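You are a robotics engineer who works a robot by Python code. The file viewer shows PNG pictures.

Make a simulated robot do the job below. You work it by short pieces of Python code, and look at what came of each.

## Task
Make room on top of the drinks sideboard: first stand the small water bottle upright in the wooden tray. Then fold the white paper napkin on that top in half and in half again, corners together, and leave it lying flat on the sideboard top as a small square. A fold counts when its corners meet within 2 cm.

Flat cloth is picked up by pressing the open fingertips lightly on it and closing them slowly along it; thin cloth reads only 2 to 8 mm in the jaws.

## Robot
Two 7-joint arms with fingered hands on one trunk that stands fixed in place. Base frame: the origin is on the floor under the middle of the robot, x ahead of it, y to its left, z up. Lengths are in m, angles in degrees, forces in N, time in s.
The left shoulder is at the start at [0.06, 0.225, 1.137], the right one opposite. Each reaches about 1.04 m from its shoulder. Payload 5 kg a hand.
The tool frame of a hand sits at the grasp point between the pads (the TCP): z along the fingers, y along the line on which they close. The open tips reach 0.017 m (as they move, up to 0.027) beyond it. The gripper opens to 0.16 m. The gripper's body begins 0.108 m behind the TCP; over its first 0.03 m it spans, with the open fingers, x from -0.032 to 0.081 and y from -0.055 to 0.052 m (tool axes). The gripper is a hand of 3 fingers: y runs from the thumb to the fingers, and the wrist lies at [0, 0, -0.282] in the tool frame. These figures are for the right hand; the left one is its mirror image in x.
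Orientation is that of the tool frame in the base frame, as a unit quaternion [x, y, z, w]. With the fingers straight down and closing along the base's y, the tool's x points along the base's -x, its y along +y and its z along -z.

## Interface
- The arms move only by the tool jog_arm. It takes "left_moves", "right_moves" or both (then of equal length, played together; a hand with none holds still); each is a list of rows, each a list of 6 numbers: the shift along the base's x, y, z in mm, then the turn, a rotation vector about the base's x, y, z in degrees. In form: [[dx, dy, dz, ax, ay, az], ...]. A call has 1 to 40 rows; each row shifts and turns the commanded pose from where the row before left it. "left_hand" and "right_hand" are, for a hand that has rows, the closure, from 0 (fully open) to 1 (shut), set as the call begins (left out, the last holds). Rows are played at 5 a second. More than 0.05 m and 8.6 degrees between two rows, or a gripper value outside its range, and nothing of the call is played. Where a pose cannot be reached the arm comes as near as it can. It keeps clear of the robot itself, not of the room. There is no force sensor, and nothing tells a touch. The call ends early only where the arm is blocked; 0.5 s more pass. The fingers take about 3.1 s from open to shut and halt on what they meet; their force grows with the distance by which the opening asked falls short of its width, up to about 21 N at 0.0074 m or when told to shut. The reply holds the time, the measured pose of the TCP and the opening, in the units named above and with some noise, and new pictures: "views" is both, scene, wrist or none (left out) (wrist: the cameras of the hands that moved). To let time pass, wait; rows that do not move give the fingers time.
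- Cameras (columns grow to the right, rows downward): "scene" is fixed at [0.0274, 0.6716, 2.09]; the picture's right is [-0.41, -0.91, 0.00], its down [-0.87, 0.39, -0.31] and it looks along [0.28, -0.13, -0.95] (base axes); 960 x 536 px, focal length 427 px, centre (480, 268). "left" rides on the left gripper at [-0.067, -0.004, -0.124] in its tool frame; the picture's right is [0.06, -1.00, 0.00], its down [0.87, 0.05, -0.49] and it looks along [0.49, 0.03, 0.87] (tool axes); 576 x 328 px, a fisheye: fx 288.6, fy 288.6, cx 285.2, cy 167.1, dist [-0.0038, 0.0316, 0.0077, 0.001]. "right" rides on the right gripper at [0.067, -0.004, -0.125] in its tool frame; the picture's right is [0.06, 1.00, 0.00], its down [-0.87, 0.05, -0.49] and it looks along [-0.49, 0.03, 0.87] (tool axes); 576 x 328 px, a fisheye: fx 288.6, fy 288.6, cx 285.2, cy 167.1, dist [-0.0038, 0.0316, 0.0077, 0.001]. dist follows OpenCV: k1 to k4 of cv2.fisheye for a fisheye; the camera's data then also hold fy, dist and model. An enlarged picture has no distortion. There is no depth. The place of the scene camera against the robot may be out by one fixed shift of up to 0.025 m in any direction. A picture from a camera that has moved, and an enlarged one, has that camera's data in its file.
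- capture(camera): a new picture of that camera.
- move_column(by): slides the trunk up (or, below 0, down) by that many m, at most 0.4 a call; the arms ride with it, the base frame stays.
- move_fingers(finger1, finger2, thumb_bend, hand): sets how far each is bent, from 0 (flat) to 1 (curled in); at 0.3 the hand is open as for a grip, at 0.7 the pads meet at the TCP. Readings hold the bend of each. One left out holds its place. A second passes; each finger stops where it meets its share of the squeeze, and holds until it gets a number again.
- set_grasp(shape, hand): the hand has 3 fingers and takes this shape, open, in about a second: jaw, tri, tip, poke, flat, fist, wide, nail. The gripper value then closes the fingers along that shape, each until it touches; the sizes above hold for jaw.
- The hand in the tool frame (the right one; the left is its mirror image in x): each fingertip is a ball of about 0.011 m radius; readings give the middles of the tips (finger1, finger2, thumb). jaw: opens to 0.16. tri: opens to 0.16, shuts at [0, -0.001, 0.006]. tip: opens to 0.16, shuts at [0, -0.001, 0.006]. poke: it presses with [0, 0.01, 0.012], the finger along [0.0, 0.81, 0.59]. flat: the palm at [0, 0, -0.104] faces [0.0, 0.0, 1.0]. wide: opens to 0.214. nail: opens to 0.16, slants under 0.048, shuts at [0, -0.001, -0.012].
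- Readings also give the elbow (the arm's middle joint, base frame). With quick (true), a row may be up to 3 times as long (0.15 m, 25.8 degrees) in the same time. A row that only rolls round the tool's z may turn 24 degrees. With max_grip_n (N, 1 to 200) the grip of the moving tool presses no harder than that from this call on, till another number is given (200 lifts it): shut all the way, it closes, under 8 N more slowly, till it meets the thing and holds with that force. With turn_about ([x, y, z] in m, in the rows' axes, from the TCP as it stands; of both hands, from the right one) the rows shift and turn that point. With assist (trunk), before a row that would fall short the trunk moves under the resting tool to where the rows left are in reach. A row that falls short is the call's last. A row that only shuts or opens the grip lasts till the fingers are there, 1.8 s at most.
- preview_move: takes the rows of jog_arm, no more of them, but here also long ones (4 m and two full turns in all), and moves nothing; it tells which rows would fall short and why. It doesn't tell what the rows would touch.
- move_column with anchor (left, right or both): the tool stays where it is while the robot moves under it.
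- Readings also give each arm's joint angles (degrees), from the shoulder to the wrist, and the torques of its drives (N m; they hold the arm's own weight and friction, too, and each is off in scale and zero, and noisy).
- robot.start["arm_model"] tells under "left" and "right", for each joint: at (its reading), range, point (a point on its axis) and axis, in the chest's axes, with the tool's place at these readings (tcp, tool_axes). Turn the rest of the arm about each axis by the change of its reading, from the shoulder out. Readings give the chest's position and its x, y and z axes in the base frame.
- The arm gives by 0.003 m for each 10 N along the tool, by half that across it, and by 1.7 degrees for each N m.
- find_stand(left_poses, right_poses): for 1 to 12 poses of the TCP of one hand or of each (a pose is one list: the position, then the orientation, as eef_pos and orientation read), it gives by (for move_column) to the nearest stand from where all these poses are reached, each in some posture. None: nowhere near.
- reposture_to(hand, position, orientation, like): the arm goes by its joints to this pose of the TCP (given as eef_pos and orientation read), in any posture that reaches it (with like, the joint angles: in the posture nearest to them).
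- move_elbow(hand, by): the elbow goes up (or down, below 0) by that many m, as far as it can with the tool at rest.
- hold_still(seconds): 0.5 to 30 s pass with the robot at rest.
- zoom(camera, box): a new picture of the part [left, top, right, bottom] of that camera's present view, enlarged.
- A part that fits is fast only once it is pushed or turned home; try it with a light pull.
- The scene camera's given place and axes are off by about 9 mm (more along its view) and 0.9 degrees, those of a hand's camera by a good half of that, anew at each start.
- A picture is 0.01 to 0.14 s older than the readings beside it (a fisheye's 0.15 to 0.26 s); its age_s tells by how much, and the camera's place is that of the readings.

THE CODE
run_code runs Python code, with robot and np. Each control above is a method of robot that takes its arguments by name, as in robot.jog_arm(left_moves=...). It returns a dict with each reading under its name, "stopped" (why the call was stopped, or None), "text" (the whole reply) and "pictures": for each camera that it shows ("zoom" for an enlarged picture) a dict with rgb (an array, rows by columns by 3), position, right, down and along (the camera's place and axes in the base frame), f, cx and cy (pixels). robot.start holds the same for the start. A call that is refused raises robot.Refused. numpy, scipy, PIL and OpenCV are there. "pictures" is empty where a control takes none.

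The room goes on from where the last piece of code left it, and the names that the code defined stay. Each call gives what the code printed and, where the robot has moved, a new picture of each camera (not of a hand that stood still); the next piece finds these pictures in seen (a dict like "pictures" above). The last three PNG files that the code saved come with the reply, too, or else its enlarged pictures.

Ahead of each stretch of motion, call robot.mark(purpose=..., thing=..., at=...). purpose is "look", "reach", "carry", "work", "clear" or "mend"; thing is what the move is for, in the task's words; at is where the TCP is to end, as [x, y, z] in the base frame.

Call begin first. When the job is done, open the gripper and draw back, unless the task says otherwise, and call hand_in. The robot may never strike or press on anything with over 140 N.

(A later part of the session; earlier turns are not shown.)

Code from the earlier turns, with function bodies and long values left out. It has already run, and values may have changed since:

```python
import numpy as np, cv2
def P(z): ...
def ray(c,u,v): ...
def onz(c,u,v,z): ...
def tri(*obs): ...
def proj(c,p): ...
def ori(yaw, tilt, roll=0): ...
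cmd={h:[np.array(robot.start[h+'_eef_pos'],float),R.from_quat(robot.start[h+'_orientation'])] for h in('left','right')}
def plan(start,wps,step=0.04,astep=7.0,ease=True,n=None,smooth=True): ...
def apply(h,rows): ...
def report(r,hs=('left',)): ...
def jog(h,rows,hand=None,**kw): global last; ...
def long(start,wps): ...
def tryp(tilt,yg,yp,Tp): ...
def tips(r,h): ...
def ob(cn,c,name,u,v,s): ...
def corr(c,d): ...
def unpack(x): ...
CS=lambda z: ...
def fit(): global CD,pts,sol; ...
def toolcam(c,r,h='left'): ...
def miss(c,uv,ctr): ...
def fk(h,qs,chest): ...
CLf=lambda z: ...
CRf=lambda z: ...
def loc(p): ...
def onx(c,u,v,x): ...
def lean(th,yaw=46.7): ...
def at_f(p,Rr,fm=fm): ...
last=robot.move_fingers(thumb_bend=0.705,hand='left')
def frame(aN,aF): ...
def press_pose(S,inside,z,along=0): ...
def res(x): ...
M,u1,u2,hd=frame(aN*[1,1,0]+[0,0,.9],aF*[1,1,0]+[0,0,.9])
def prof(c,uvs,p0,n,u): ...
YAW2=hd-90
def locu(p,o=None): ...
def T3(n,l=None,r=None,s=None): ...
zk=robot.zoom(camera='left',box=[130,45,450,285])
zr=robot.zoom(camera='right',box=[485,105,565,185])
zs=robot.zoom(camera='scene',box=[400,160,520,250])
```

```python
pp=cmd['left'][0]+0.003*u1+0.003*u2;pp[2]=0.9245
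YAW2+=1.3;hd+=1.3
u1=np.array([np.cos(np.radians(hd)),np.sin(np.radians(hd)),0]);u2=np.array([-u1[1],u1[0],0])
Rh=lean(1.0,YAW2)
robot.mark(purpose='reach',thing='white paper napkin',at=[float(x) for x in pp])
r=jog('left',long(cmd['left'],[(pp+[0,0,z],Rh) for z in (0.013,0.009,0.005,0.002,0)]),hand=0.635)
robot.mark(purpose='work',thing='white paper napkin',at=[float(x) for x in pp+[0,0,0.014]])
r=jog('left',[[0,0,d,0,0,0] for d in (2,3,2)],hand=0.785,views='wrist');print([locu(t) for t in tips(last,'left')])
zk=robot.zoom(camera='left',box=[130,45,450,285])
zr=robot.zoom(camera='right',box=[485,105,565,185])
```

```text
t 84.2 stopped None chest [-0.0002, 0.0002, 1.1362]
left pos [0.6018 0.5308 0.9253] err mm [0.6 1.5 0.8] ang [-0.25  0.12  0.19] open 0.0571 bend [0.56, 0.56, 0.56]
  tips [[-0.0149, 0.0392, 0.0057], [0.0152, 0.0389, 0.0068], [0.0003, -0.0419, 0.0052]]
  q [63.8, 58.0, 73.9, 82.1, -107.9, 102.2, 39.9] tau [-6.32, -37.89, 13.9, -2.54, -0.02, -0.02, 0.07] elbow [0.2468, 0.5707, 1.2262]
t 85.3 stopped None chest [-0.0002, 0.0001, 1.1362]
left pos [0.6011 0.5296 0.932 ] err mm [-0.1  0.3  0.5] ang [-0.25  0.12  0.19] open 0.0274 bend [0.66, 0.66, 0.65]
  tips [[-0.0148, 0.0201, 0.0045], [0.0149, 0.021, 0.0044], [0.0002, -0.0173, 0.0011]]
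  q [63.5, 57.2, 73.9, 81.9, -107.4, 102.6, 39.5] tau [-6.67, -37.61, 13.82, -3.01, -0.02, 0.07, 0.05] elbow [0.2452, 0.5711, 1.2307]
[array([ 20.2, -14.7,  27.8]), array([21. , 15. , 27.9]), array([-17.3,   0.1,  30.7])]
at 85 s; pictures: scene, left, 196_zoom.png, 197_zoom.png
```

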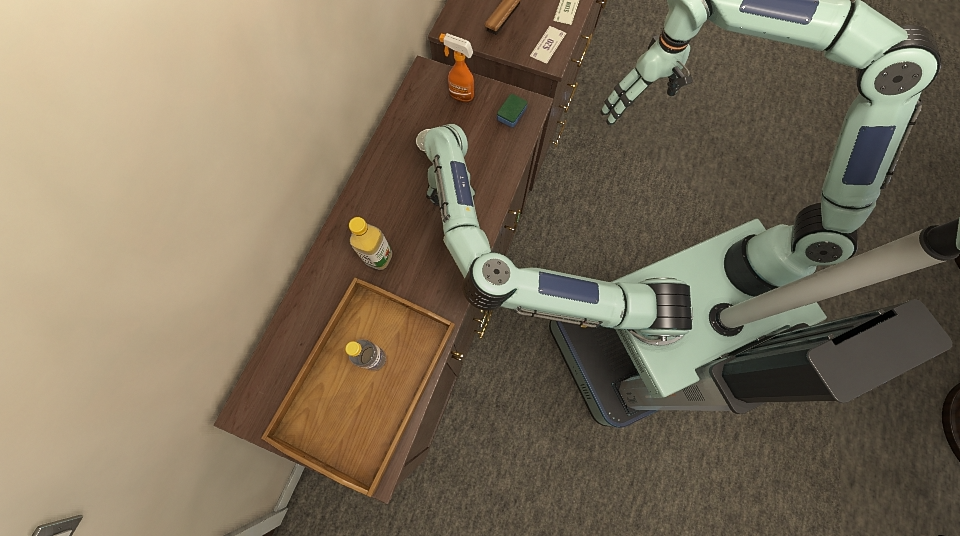

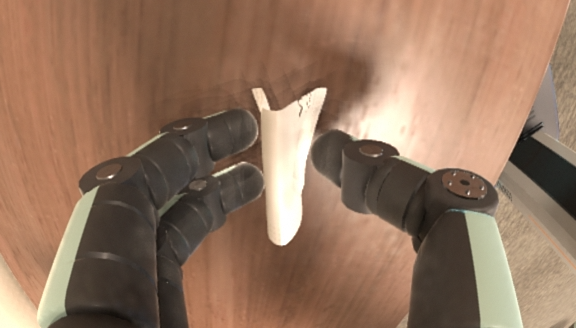

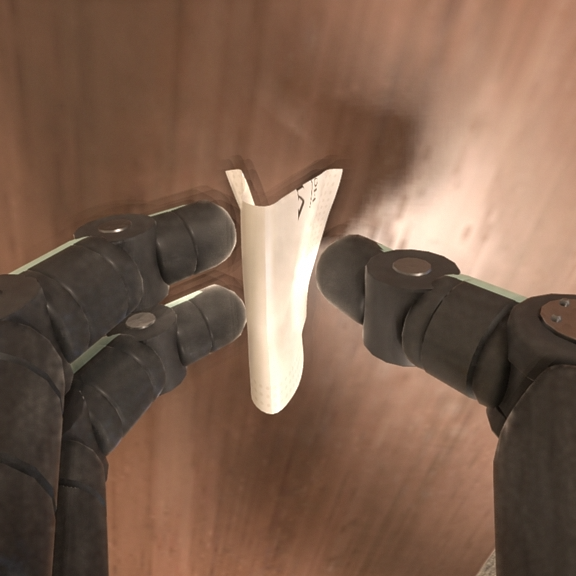

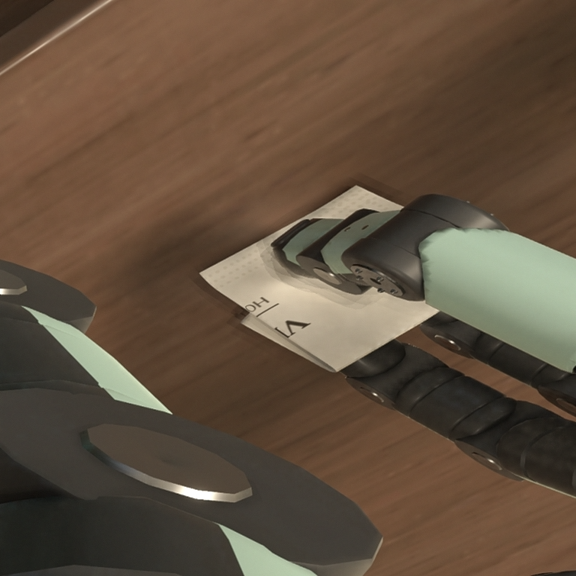

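```python
last=robot.hold_still(seconds=0.5);report(last);print([locu(t) for t in tips(last,'left')])
zk=robot.zoom(camera='left',box=[130,45,450,285])
zr=robot.zoom(camera='right',box=[485,105,565,185])
```

```text
t 85.9 stopped None chest [-0.0002, 0.0002, 1.1362]
left pos [0.6011 0.5296 0.9318] err mm [-0.1  0.3  0.3] ang [-0.25  0.12  0.19] open 0.022 bend [0.65, 0.66, 0.65]
  tips [[-0.0154, 0.0196, 0.0052], [0.0154, 0.0195, 0.0042], [-0.0009, -0.0204, 0.0045]]
  q [63.5, 57.3, 73.9, 81.9, -107.4, 102.6, 39.5] tau [-6.64, -37.56, 14.02, -2.95, 0.03, 0.08, 0.04] elbow [0.2479, 0.5706, 1.2312]
[array([ 19.7, -15.3,  26.9]), array([19.5, 15.5, 27.8]), array([-20.3,  -1. ,  27. ])]
at 86 s; pictures: scene, left, 200_zoom.png, 201_zoom.png
```

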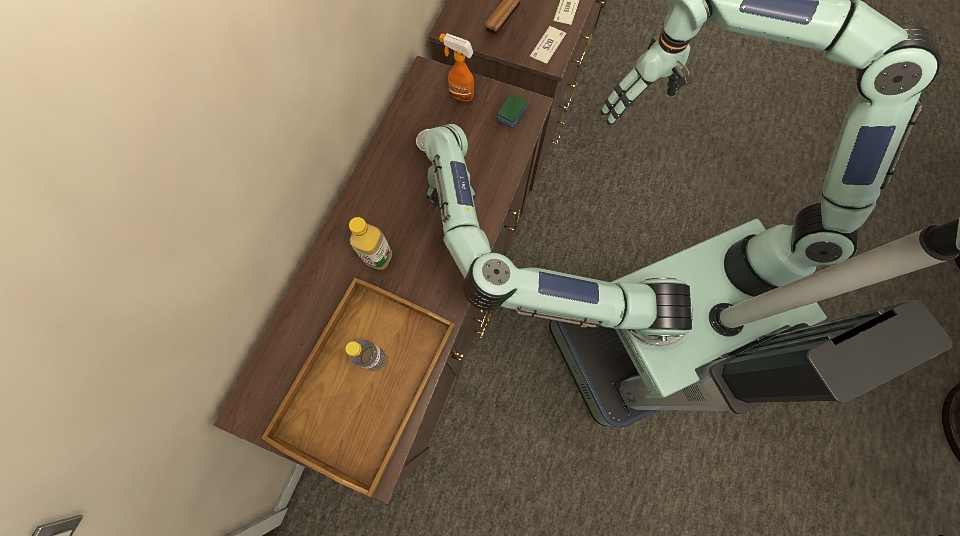

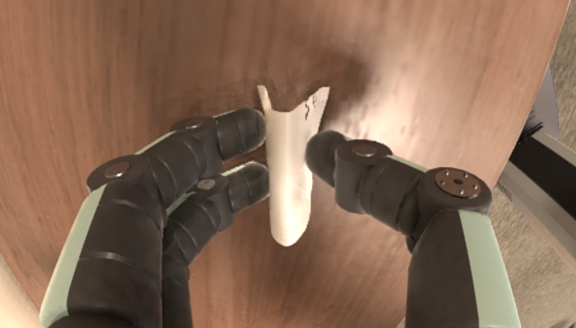

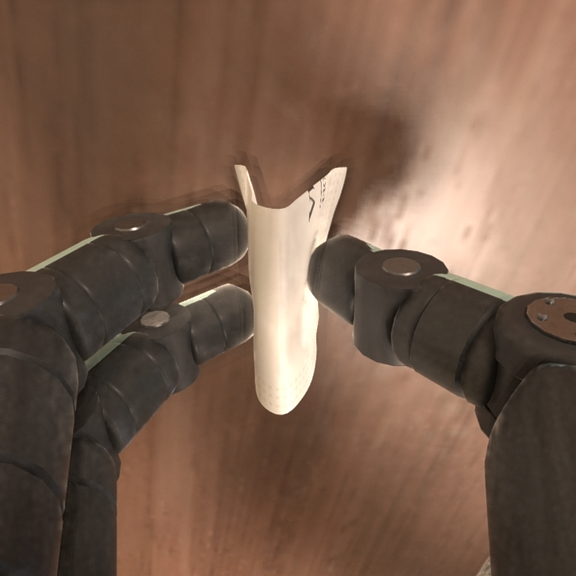

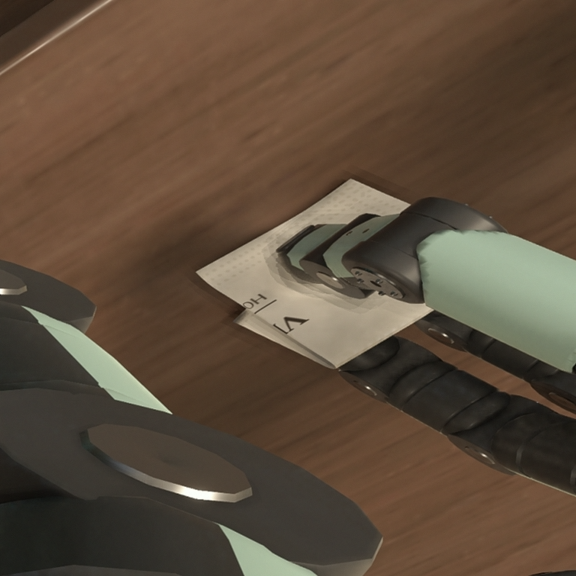

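```python
r=jog('left',[[0,0,2,0,0,0],[0,0,2,0,0,0]])
last=robot.move_fingers(finger1=0.688,finger2=0.688,thumb_bend=0.697,hand='left');report(last);print([locu(t) for t in tips(last,'left')])
zk=robot.zoom(camera='left',box=[130,45,450,285])
zr=robot.zoom(camera='right',box=[485,105,565,185])
```

```text
t 86.8 stopped None chest [-0.0002, 0.0003, 1.1362]
left pos [0.6007 0.5298 0.9363] err mm [-0.5  0.5  0.8] ang [-0.28  0.01  0.19] open 0.0214 bend [0.64, 0.65, 0.65]
  tips [[-0.015, 0.0219, 0.0075], [0.0141, 0.0201, 0.0062], [0.001, -0.0231, 0.0052]]
  q [63.6, 56.9, 74.0, 81.9, -107.1, 102.7, 39.3] tau [-6.54, -38.13, 14.17, -3.07, 0.04, 0.03, 0.0] elbow [0.2462, 0.5699, 1.233]
t 87.6 stopped None chest [-0.0002, 0.0002, 1.1362]
left pos [0.6008 0.5298 0.9362] err mm [-0.4  0.5  0.7] ang [-0.25  0.12  0.19] open 0.0179 bend [0.68, 0.68, 0.69]
  tips [[-0.0152, 0.0153, 0.0074], [0.0147, 0.0157, 0.0074], [0.0007, -0.0136, 0.005]]
  q [63.6, 56.9, 74.0, 81.9, -107.1, 102.7, 39.3] tau [-6.6, -37.93, 13.88, -3.13, 0.03, 0.09, 0.01] elbow [0.2462, 0.5699, 1.233]
[array([ 15.4, -15.2,  29. ]), array([15.7, 14.7, 29. ]), array([-13.5,   0.7,  31. ])]
at 88 s; pictures: scene, left, 205_zoom.png, 206_zoom.png
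```

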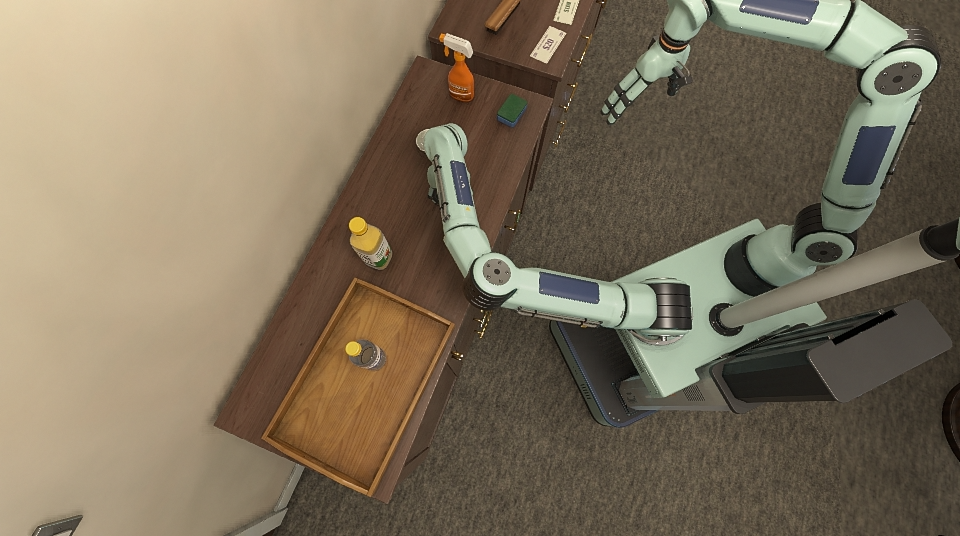

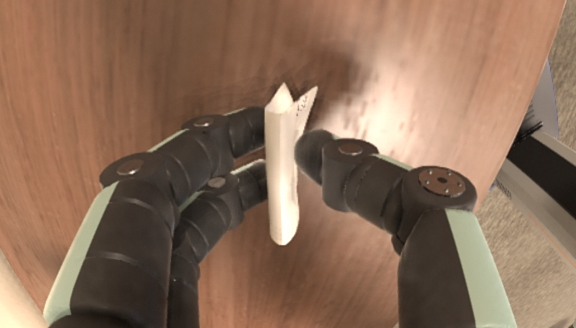

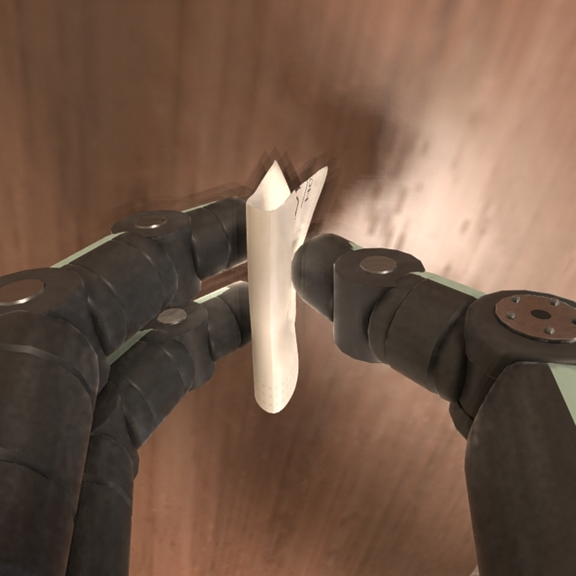

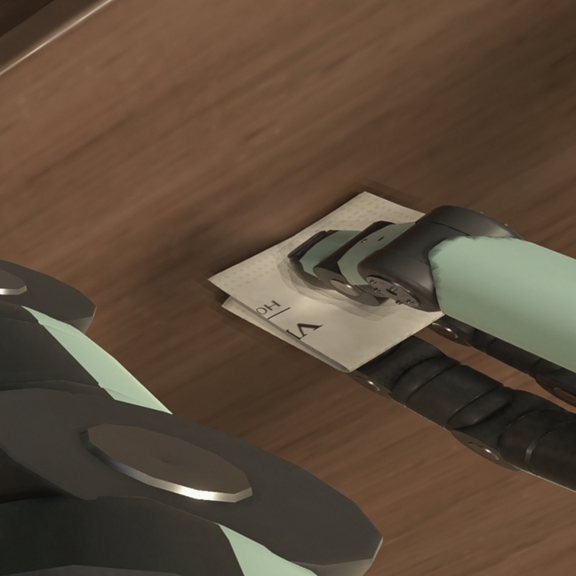

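```python
T3('foot T crease',(327,166),(208,280));T3('foot F crease',(275,160),(222,304));T3('crown crease',(268,210),(351,372));print('foot T open',[locu(onz(CRf(zr),364,191,z)) for z in (0.902,0.905,0.908)])
p0=cmd['left'][0].copy()
E2=p0*[1,1,0]-0.008*u1+[0,0,0.9255]
wA=[(p0+0.012*u1+[0,0,0.010],lean(14,YAW2)),(E2+0.055*u1+[0,0,0.024],lean(56,YAW2))]
wB=[(E2+0.028*u1+[0,0,0.011],lean(52,YAW2)),(E2,lean(42,YAW2))]
rowsA=plan(cmd['left'],wA,step=0.02,astep=7)
rowsB=plan(wA[-1],wB,step=0.010,astep=4)
print(len(rowsA),len(rowsB),robot.preview_move(left_moves=rowsA+rowsB)['text'])
def clear(p,Rr):
    o=[]
    for pt,rad in (([0,-.0136,.005],.011),([0,-.031,-.015],.0135),([0,-.057,-.046],.016),([0,-.05,-.105],.02),([0.03,-0.055,-0.11],0),([0.03,-0.075,-0.14],0)):
        o.append(round(float((p+Rr.apply(pt))[2]-rad-0.9)*1000,1))
    return o
for w in wA+wB: print(clear(*w))
```

```text
foot T crease [0.6152 0.5021 0.9018] [-15.9 -26.9   1.8] [0.0007, 0.0007]
foot F crease [0.627  0.5162 0.9008] [  2.3 -29.4   0.8] [0.0005, 0.0005]
crown crease [0.6296 0.515  0.9625] [  2.6 -32.3  62.5] [0.0008, 0.0008]
foot T open [array([-2.2, 32.9,  2. ]), array([-5.8, 31.6,  5. ]), array([-9.3, 30.4,  8. ])]
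10 9 every row is in reach
left fingertips at the last pose, as now bent (base frame): [[0.618, 0.529, 0.931], [0.593, 0.545, 0.931], [0.594, 0.517, 0.913]]
[26.4, 39.1, 60.3, 115.3, 138.9, 163.2]
[24.4, 18.7, 12.0, 46.8, 65.4, 65.6]
[11.7, 7.8, 3.9, 41.7, 60.9, 63.6]
[1.7, 2.4, 5.5, 50.1, 70.4, 79.4]
at 88 s; pictures: scene
```

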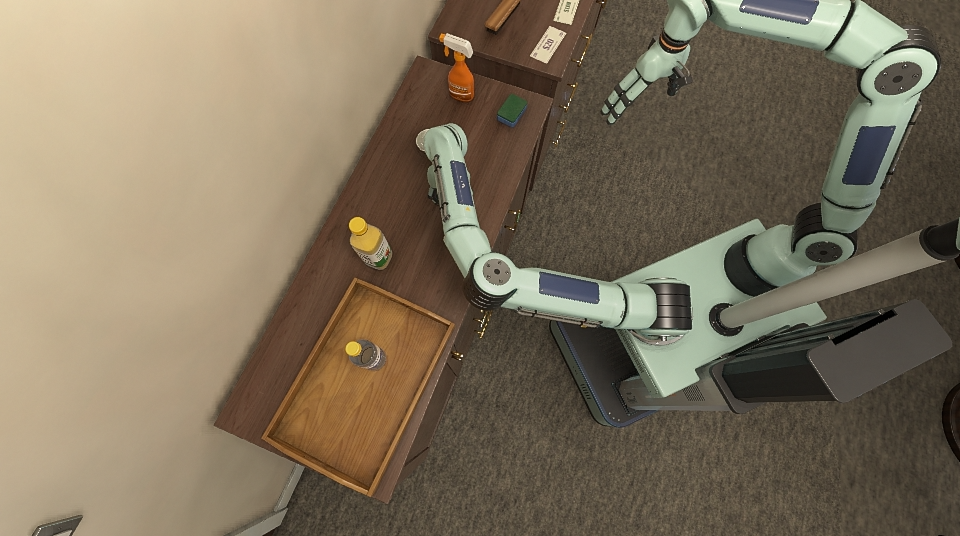

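```python
robot.mark(purpose='work',thing='white paper napkin',at=[float(x) for x in E2])
r=jog('left',rowsA,views='wrist');print([locu(t) for t in tips(last,'left')])
zk=robot.zoom(camera='left',box=[130,45,450,285])
zr=robot.zoom(camera='right',box=[485,105,565,185])
zs=robot.zoom(camera='scene',box=[400,160,520,250])
```

```text
t 90.2 stopped None chest [0.0007, 0.0008, 1.1389]
left pos [0.6263 0.5698 0.9496] err mm [0.3 0.6 0.1] ang [-0.34 -0.09 -0.16] open 0.0178 bend [0.68, 0.68, 0.69]
  tips [[-0.0152, 0.0153, 0.0074], [0.0147, 0.0157, 0.0074], [0.0007, -0.0136, 0.005]]
  q [57.5, 46.9, 51.7, 116.1, -160.1, 93.8, 94.9] tau [-5.76, -33.38, 12.25, -4.38, -1.01, 0.18, -0.01] elbow [0.2537, 0.5426, 1.2935]
[array([ 14.7, -15.2,  58.2]), array([15. , 14.7, 58.4]), array([-3.5,  0.6, 35.5])]
at 90 s; pictures: scene, left, 211_zoom.png, 212_zoom.png, 213_zoom.png
```

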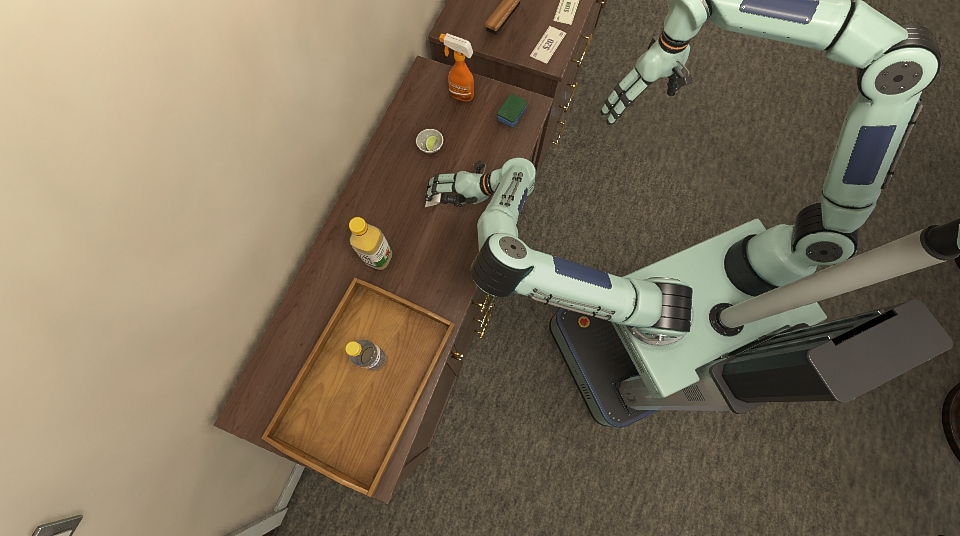

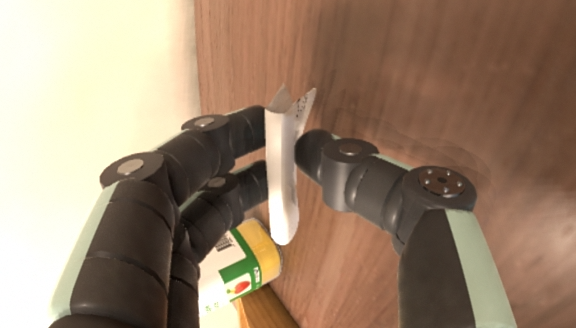

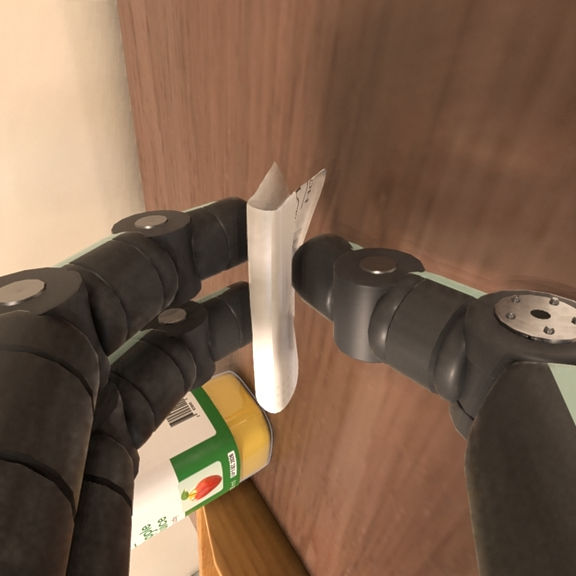

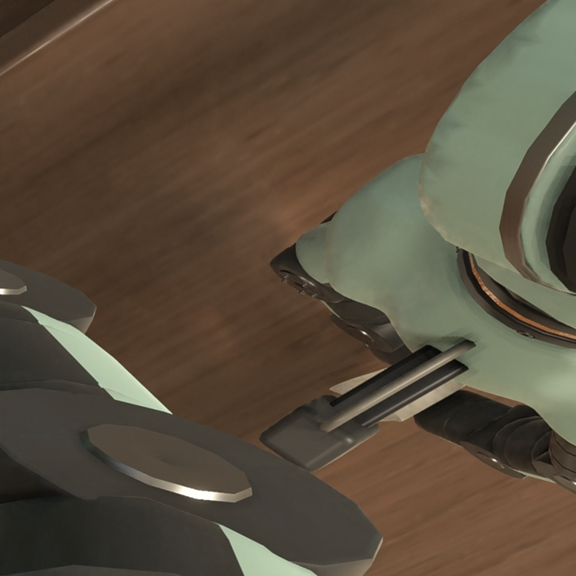

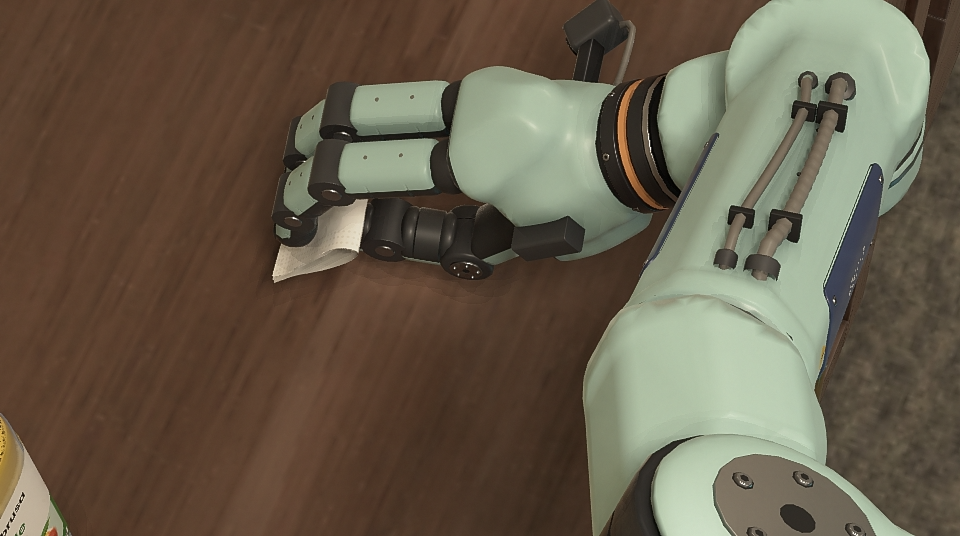

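```python
r=jog('left',rowsB,views='wrist');print([locu(t) for t in tips(last,'left')])
zk=robot.zoom(camera='left',box=[130,45,450,285])
zr=robot.zoom(camera='right',box=[485,105,565,185])
zs=robot.zoom(camera='scene',box=[400,160,520,250])
```

```text
t 92.4 stopped None chest [0.0008, 0.0005, 1.1386]
left pos [0.5967 0.5239 0.9258] err mm [-0.3  1.4  0.3] ang [ 0.04  0.26 -0.24] open 0.0178 bend [0.68, 0.68, 0.69]
  tips [[-0.0152, 0.0153, 0.0074], [0.0147, 0.0157, 0.0074], [0.0007, -0.0136, 0.005]]
  q [56.8, 43.0, 52.5, 117.8, -140.3, 84.3, 95.0] tau [-6.15, -31.39, 11.32, -4.87, -0.79, 0.13, 0.0] elbow [0.2441, 0.5324, 1.3217]
[array([ 16.3, -15.3,  30.4]), array([16.7, 14.6, 30.8]), array([-6.8,  0.8, 13. ])]
at 92 s; pictures: scene, left, 216_zoom.png, 217_zoom.png, 218_zoom.png
```

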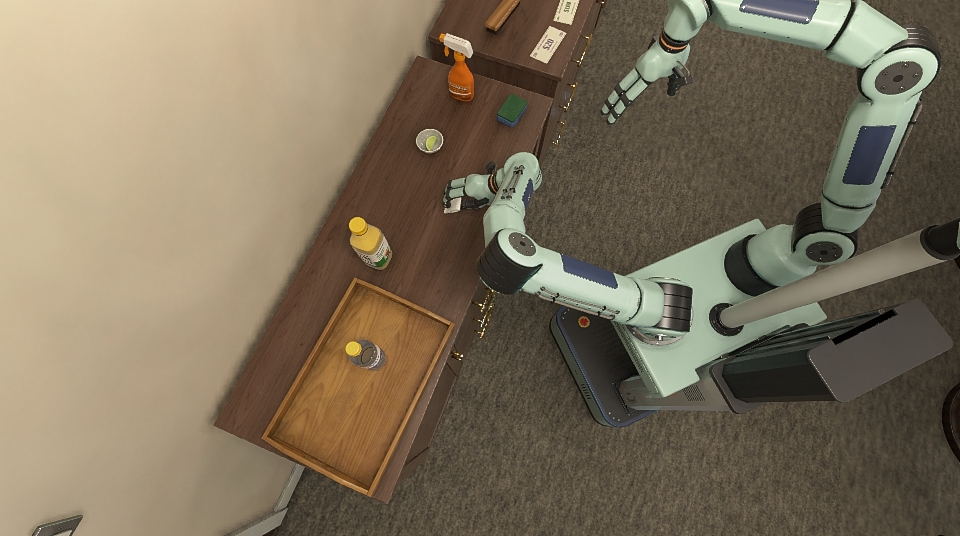

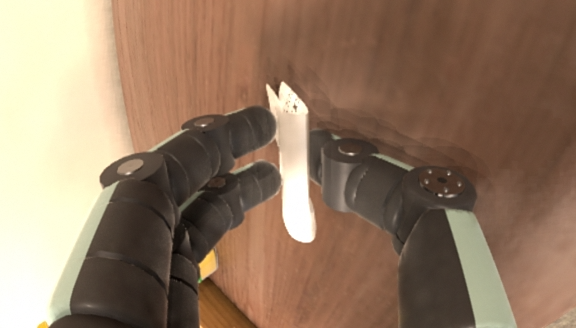

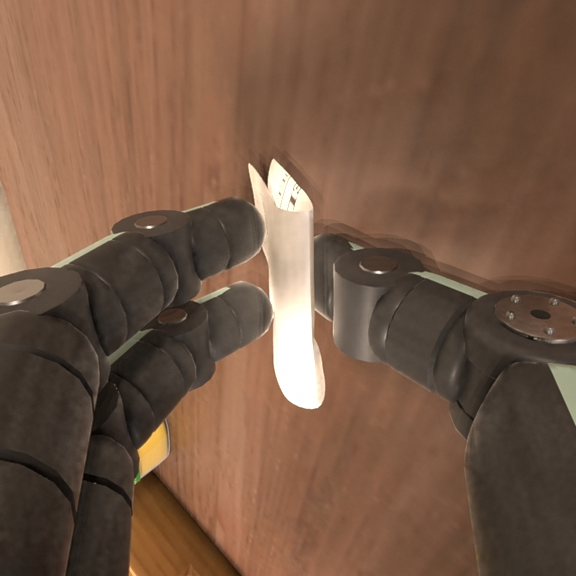

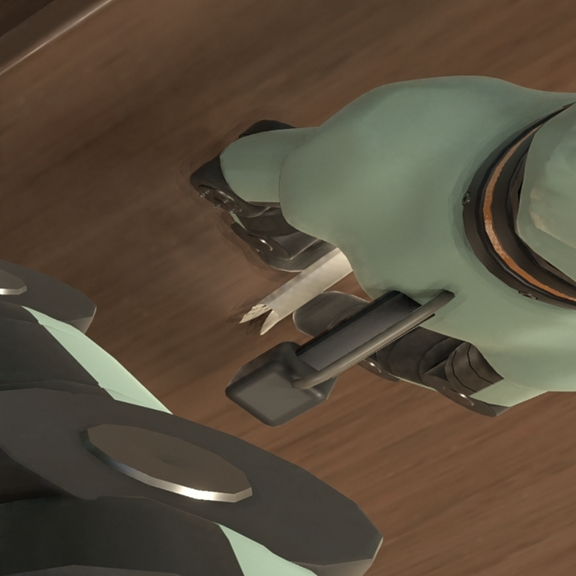

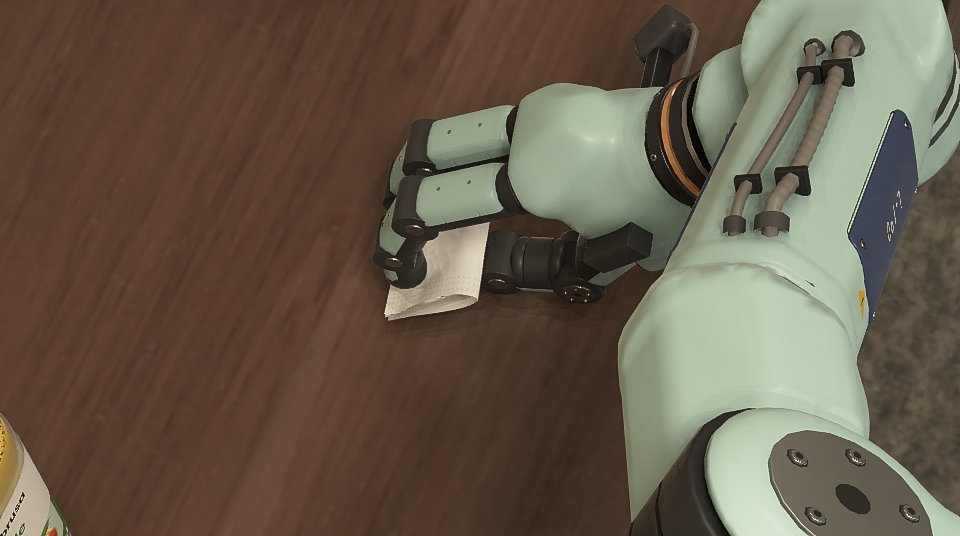

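```python
T3('foot low crease',(274,158),(240,322));T3('foot up crease',(248,163),(260,335));T3('crown open',(312,408),None,(478,300))
print('feet open',[locu(onz(CS(zs),386,317,z)) for z in (0.902,0.91)])
print('crown crease',[locu(onz(CLf(zk),296,211,z)) for z in (0.93,0.935,0.94,0.945)])
```

```text
foot low crease [0.6356 0.5284 0.9014] [ 24.4 -30.7   1.4] [0.0, 0.0]
foot up crease [0.6381 0.5325 0.9094] [ 29.2 -30.6   9.4] [0.0004, 0.0004]
crown open [0.5587 0.5226 0.9395] [-21.2  31.6  39.5] [0.0012, 0.0012]
feet open [array([27.5, 30.5,  2. ]), array([26.1, 34.2, 10. ])]
crown crease [array([ -9.1, -25.8,  30. ]), array([-13.4, -28. ,  35. ]), array([-17.7, -30.3,  40. ]), array([-22. , -32.5,  45. ])]
at 92 s; pictures: none, as the robot has not moved
```

```python
O=cmd['left'][0]*[1,1,0]+[0,0,0.9]
spec=[(33.8,.0205,15.5,34.5),(25.6,.0255,14,34.5),(17.4,.030,12.5,30.5),(9.5,.030,11,23.5),(3,.030,10,18.5),(-2,.030,10,16)]
wp=[at_f(O+a/1000*u1+[0,0,z/1000],lean(th,YAW2),np.array([0,hs,0.0065])) for th,hs,a,z in spec]
robot.mark(purpose='work',thing='white paper napkin',at=[float(x) for x in wp[-1][0]])
r=jog('left',long(cmd['left'],wp)+[[0]*6],hand=0.755,views='wrist');print([locu(t) for t in tips(last,'left')])
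zk=robot.zoom(camera='left',box=[130,45,450,285])
zr=robot.zoom(camera='right',box=[485,105,565,185])
zs=robot.zoom(camera='scene',box=[400,160,520,250])
```

```text
t 94.3 stopped None chest [-0.0003, -0.0005, 1.1366]
left pos [0.5869 0.5061 0.9227] err mm [ 0.4  0.4 -0.8] ang [-0.27 -0.02 -0.06] open 0.0376 bend [0.6, 0.6, 0.61]
  tips [[-0.0153, 0.0304, 0.0069], [0.0145, 0.0302, 0.0075], [0.0003, -0.0325, 0.0046]]
  q [60.5, 49.7, 61.7, 85.0, -90.2, 91.0, 42.8] tau [-6.3, -38.01, 12.94, -4.7, 0.04, 0.06, 0.07] elbow [0.2457, 0.5496, 1.2798]
[array([ 30.1, -15.4,  14.7]), array([29.9, 14.4, 14. ]), array([-32.7,   0.3,  19.4])]
at 94 s; pictures: scene, left, 221_zoom.png, 222_zoom.png, 223_zoom.png
```

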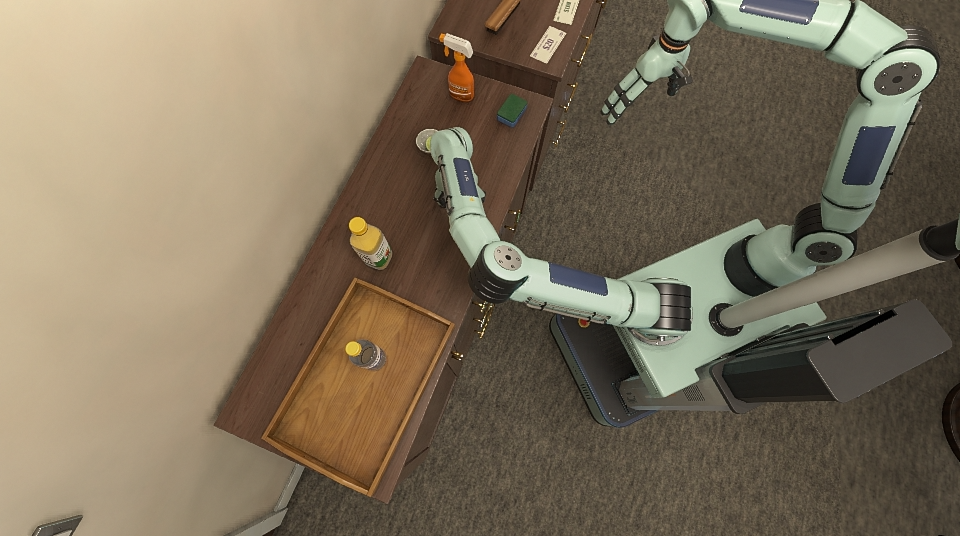

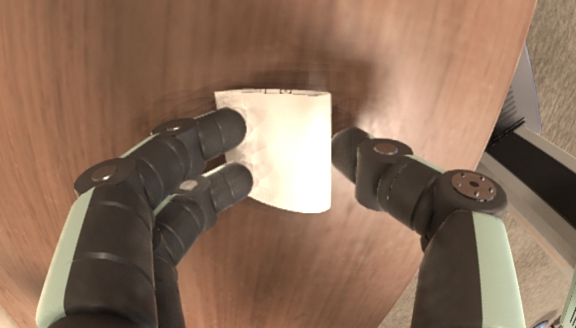

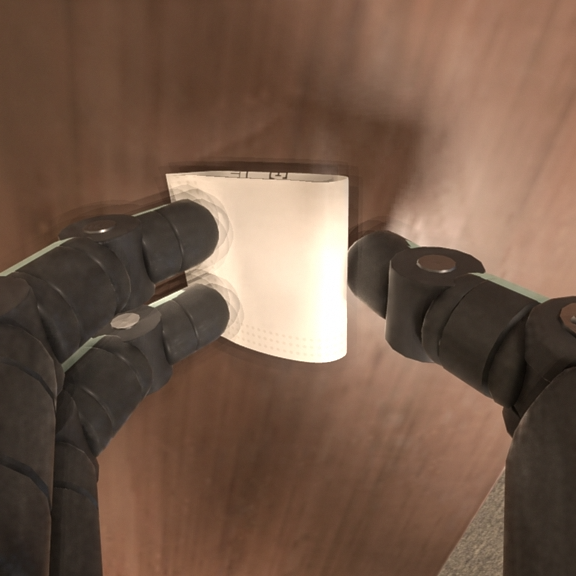

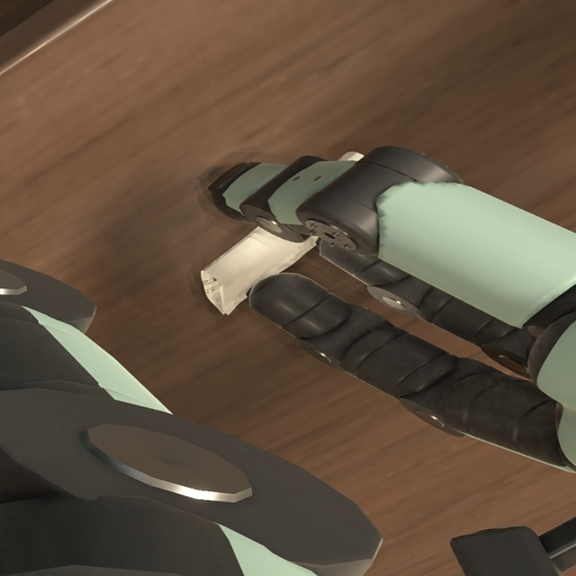

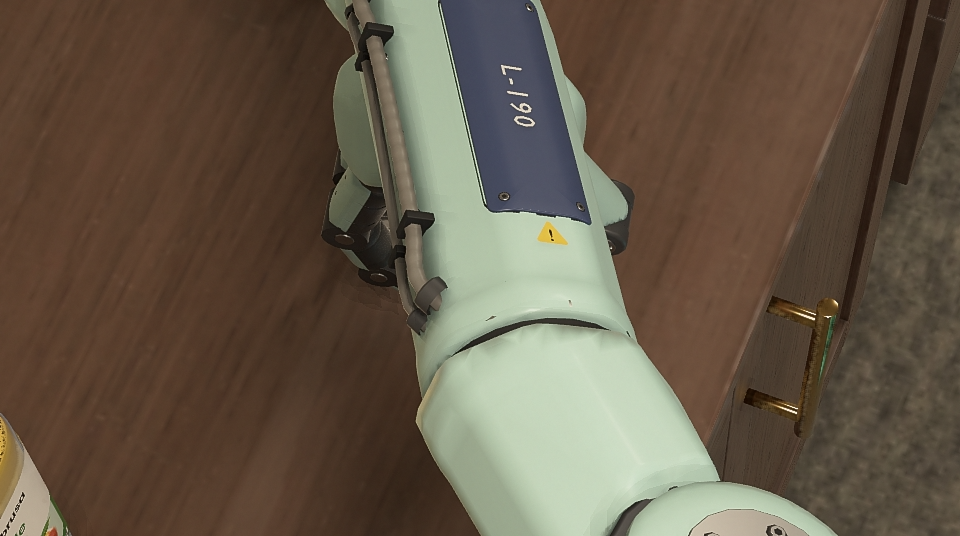

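```python
T3('foot crease',(166,173),(224,315));T3('crown crease',(348,178),(202,273))
print('crown open',[locu(onz(CLf(zk),346,352,z)) for z in (0.915,0.92,0.925,0.93)])
zl2=robot.zoom(camera='left',box=[200,70,360,230])
zr2=robot.zoom(camera='right',box=[503,118,543,158])
```

```text
foot crease [0.633  0.522  0.8993] [ 37.8 -30.7  -0.7] [0.0004, 0.0004]
crown crease [0.6042 0.4738 0.9234] [-18.3 -31.7  23.4] [0.0009, 0.0009]
crown open [array([-20.3,  37. ,  15. ]), array([-19.4,  33.1,  20. ]), array([-18.4,  29.3,  25. ]), array([-17.5,  25.4,  30. ])]
at 94 s; pictures: 225_zoom.png, 226_zoom.png
```

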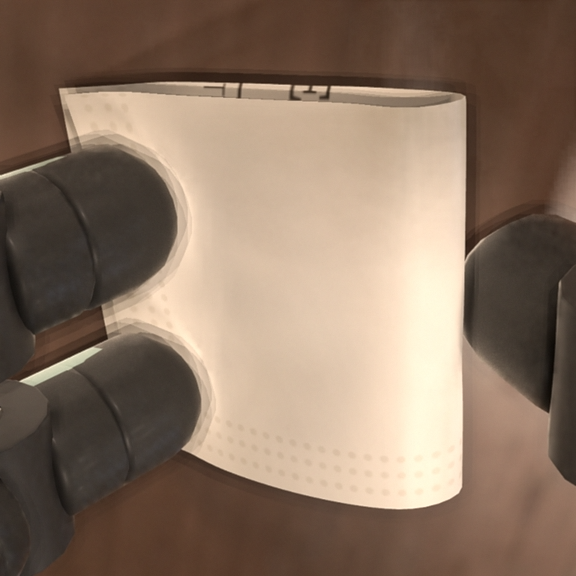

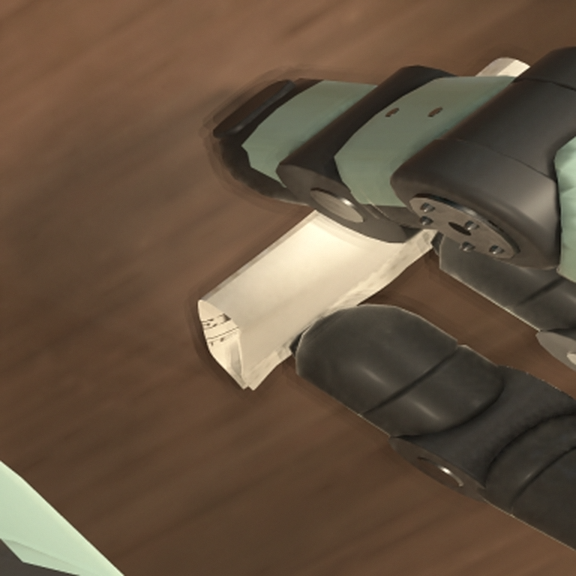

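```python
last=robot.move_fingers(thumb_bend=0.565,hand='left');report(last);print([locu(t) for t in tips(last,'left')])
zk=robot.zoom(camera='left',box=[200,70,360,230])
zr=robot.zoom(camera='right',box=[503,118,543,158])
```

```text
t 95.1 stopped None chest [-0.0004, -0.0005, 1.1366]
left pos [0.5869 0.5062 0.9228] err mm [ 0.4  0.5 -0.7] ang [-0.05 -0.08 -0.06] open 0.0563 bend [0.6, 0.6, 0.56]
  tips [[-0.0153, 0.0304, 0.0069], [0.0145, 0.0302, 0.0075], [0.0001, -0.0401, 0.0048]]
  q [60.6, 49.7, 61.7, 85.0, -90.3, 91.0, 42.9] tau [-6.49, -37.01, 12.76, -5.04, 0.1, 0.15, 0.04] elbow [0.2457, 0.5496, 1.2798]
[array([ 30.1, -15.3,  14.9]), array([29.9, 14.5, 14.2]), array([-40.2,   0.1,  19.4])]
at 95 s; pictures: scene, left, 228_zoom.png, 229_zoom.png
```

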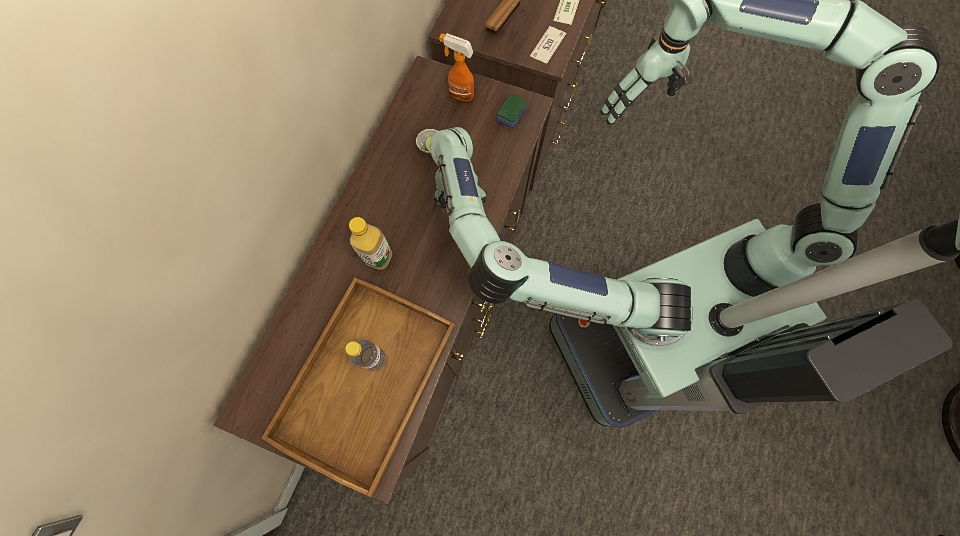

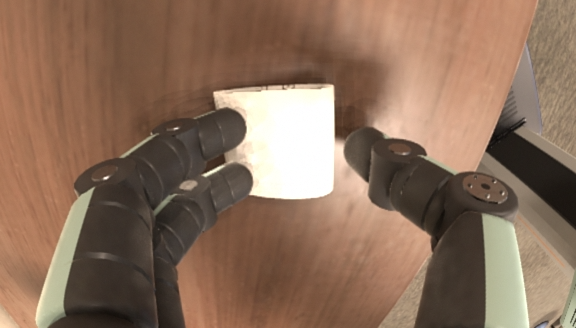

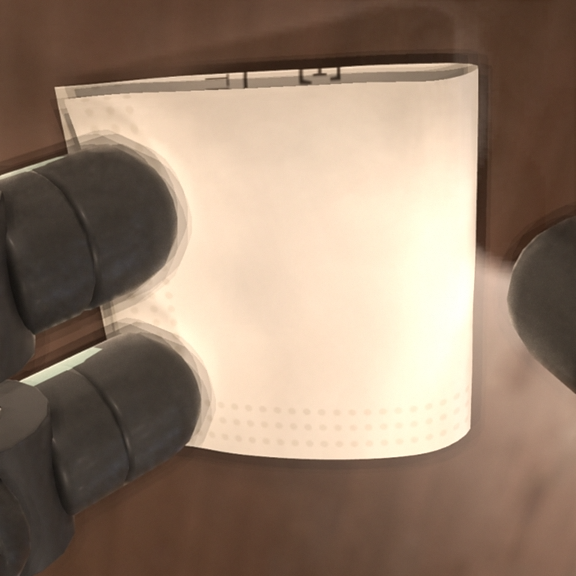

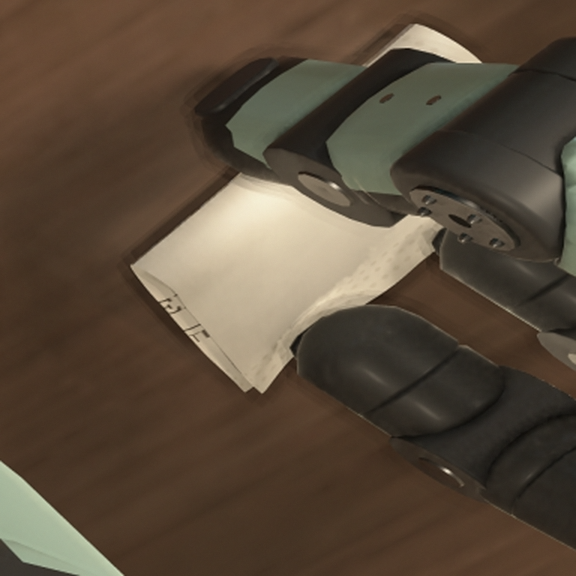

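```python
cr=T3('crown crease',(478,66),(130,265));T3('crown open',(470,428),(412,24));T3('end low',(55,88),(247,392));T3('end up',(65,99),(259,394))
print('upper',prof(CRf(zr),[(130,265),(150,275),(175,295),(205,330),(232,363),(259,394)],cr,u2,u1).tolist())
print('lower',prof(CRf(zr),[(130,265),(140,283),(160,310),(190,340),(220,368),(247,392)],cr,u2,u1).tolist())
```

```text
crown crease [0.6016 0.4701 0.908 ] [-22.9 -31.5   8. ] [0.0006, 0.0006]
crown open [0.5482 0.5025 0.9055] [-23.6  30.9   5.5] [0.0008, 0.0008]
end low [0.6333 0.5227 0.8992] [ 38.5 -30.7  -0.8] [0.0006, 0.0006]
end up [0.6318 0.5212 0.9033] [ 36.5 -30.2   3.3] [0.0008, 0.0008]
upper [[2.3, 5.7], [3.4, 10.1], [9.9, 12.2], [26.0, 9.9], [42.0, 7.0], [57.0, 5.0]]
lower [[2.3, 5.7], [12.3, 1.9], [26.0, -1.5], [38.9, -1.7], [50.4, -0.9], [59.9, 0.3]]
at 95 s; pictures: none, as the robot has not moved
```

```python
fm=np.array([0,0.0303,0.007])
f1=cmd['left'][0]+cmd['left'][1].apply(fm);f1[2]=0.9145
f2=f1.copy();f2[2]=0.9085
robot.mark(purpose='work',thing='white paper napkin',at=[float(x) for x in at_f(f2,lean(5,YAW2),fm)[0]])
r=jog('left',long(cmd['left'],[at_f(f1+0.0007*k*u1,lean(th,YAW2),fm) for k,th in enumerate((-6,-12,-15))]))
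last=robot.move_fingers(thumb_bend=0.675,hand='left');print([locu(t) for t in tips(last,'left')])
wp=[at_f(f1+0.0005*k*u1,lean(th,YAW2),fm) for k,th in ((2,-11),(1,-6),(0,-1))]+[at_f(f1-[0,0,0.002],lean(3,YAW2),fm)]+[at_f(f2,lean(5,YAW2),fm)]*5
r=jog('left',long(cmd['left'],wp),views='wrist');print([locu(t) for t in tips(last,'left')])
zk=robot.zoom(camera='left',box=[200,70,360,230])
zr=robot.zoom(camera='right',box=[503,118,543,158])
```

```text
t 96.2 stopped None chest [-0.0002, -0.0006, 1.1366]
left pos [0.5884 0.5092 0.9282] err mm [-0.2  0.1 -0.9] ang [-0.13  0.18  0.01] open 0.0563 bend [0.6, 0.6, 0.56]
  tips [[-0.0153, 0.0304, 0.0069], [0.0145, 0.0302, 0.0075], [0.0001, -0.0401, 0.0048]]
  q [55.4, 53.8, 57.0, 68.5, -84.1, 104.8, 24.6] tau [-6.88, -41.12, 11.98, -5.18, 0.47, 0.52, 0.01] elbow [0.2786, 0.543, 1.2535]
[array([ 27.6, -15.3,  13.9]), array([27.2, 14.5, 13.4]), array([-18.1,  -0.1,  28.5])]
t 99.1 stopped None chest [-0.0009, -0.0005, 1.1376]
left pos [0.5859 0.5036 0.9193] err mm [-0.2 -1.5  6.5] ang [-0.25 -0.05  0.04] open 0.0339 bend [0.6, 0.6, 0.67]
  tips [[-0.0153, 0.0304, 0.0069], [0.0145, 0.0302, 0.0075], [0.0001, -0.0157, 0.0033]]
  q [61.6, 47.5, 61.5, 92.6, -94.4, 84.3, 52.6] tau [-4.22, -28.53, 8.26, -3.83, -0.6, -0.83, 0.1] elbow [0.2367, 0.5522, 1.2912]
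[array([ 30.9, -15.3,  15. ]), array([30.7, 14.5, 14.3]), array([-15.4,   0.1,  14.7])]
at 99 s; pictures: scene, left, 234_zoom.png, 235_zoom.png
```

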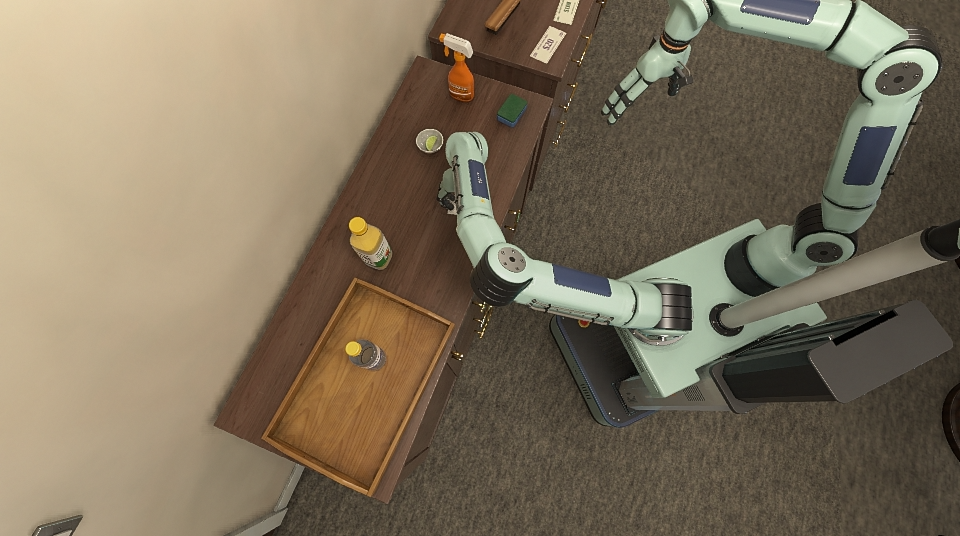

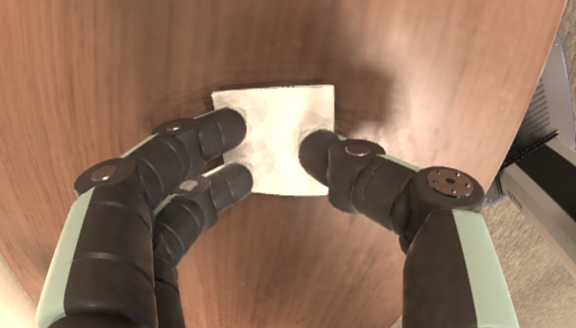

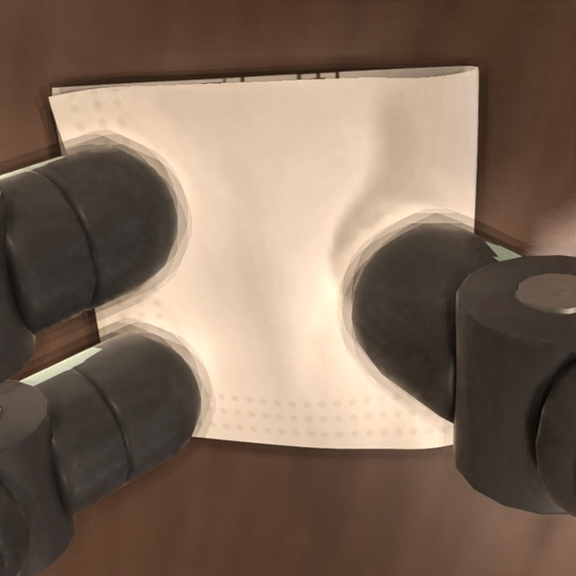

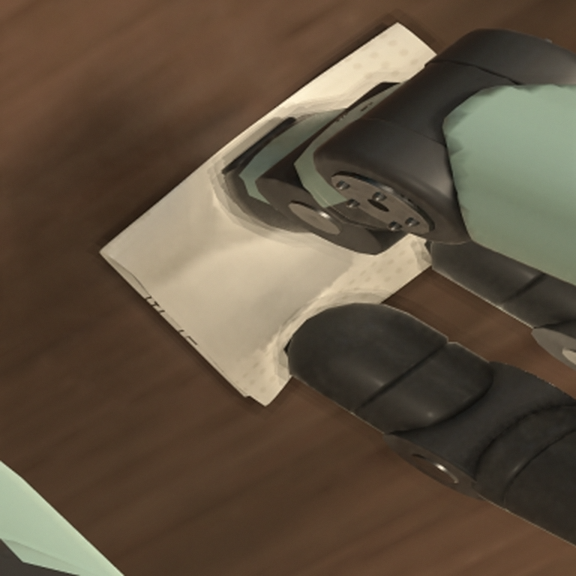

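```python
p0=cmd['left'][0].copy()
wp=[(p0*[1,1,0]+[0,0,z],lean(th,YAW2)) for z,th in((0.920,5),(0.929,5),(0.940,4),(0.951,3),(0.960,1),(0.965,0))]
robot.mark(purpose='clear',thing='white paper napkin',at=[float(x) for x in wp[-1][0]])
r=jog('left',long(cmd['left'],wp),views='wrist');print([locu(t) for t in tips(last,'left')])
zk=robot.zoom(camera='left',box=[200,60,360,220])
zr=robot.zoom(camera='right',box=[500,113,550,163])
zs=robot.zoom(camera='scene',box=[400,160,520,250])
```

```text
t 100.8 stopped None chest [0.0003, -0.0005, 1.136]
left pos [0.5845 0.5055 0.9654] err mm [-1.6  0.4  0.4] ang [-0.08  0.14 -0.17] open 0.0352 bend [0.6, 0.6, 0.67]
  tips [[-0.0153, 0.0304, 0.0069], [0.0145, 0.0302, 0.0075], [0.0, -0.0179, 0.0048]]
  q [60.1, 45.2, 62.3, 85.9, -88.8, 92.3, 42.4] tau [-6.74, -36.55, 12.26, -6.08, -0.06, 0.11, 0.06] elbow [0.2385, 0.5447, 1.3081]
[array([ 30.3, -15.4,  58.4]), array([30.2, 14.4, 57.8]), array([-17.9,   0.1,  60.6])]
at 101 s; pictures: scene, left, 238_zoom.png, 239_zoom.png, 240_zoom.png
```

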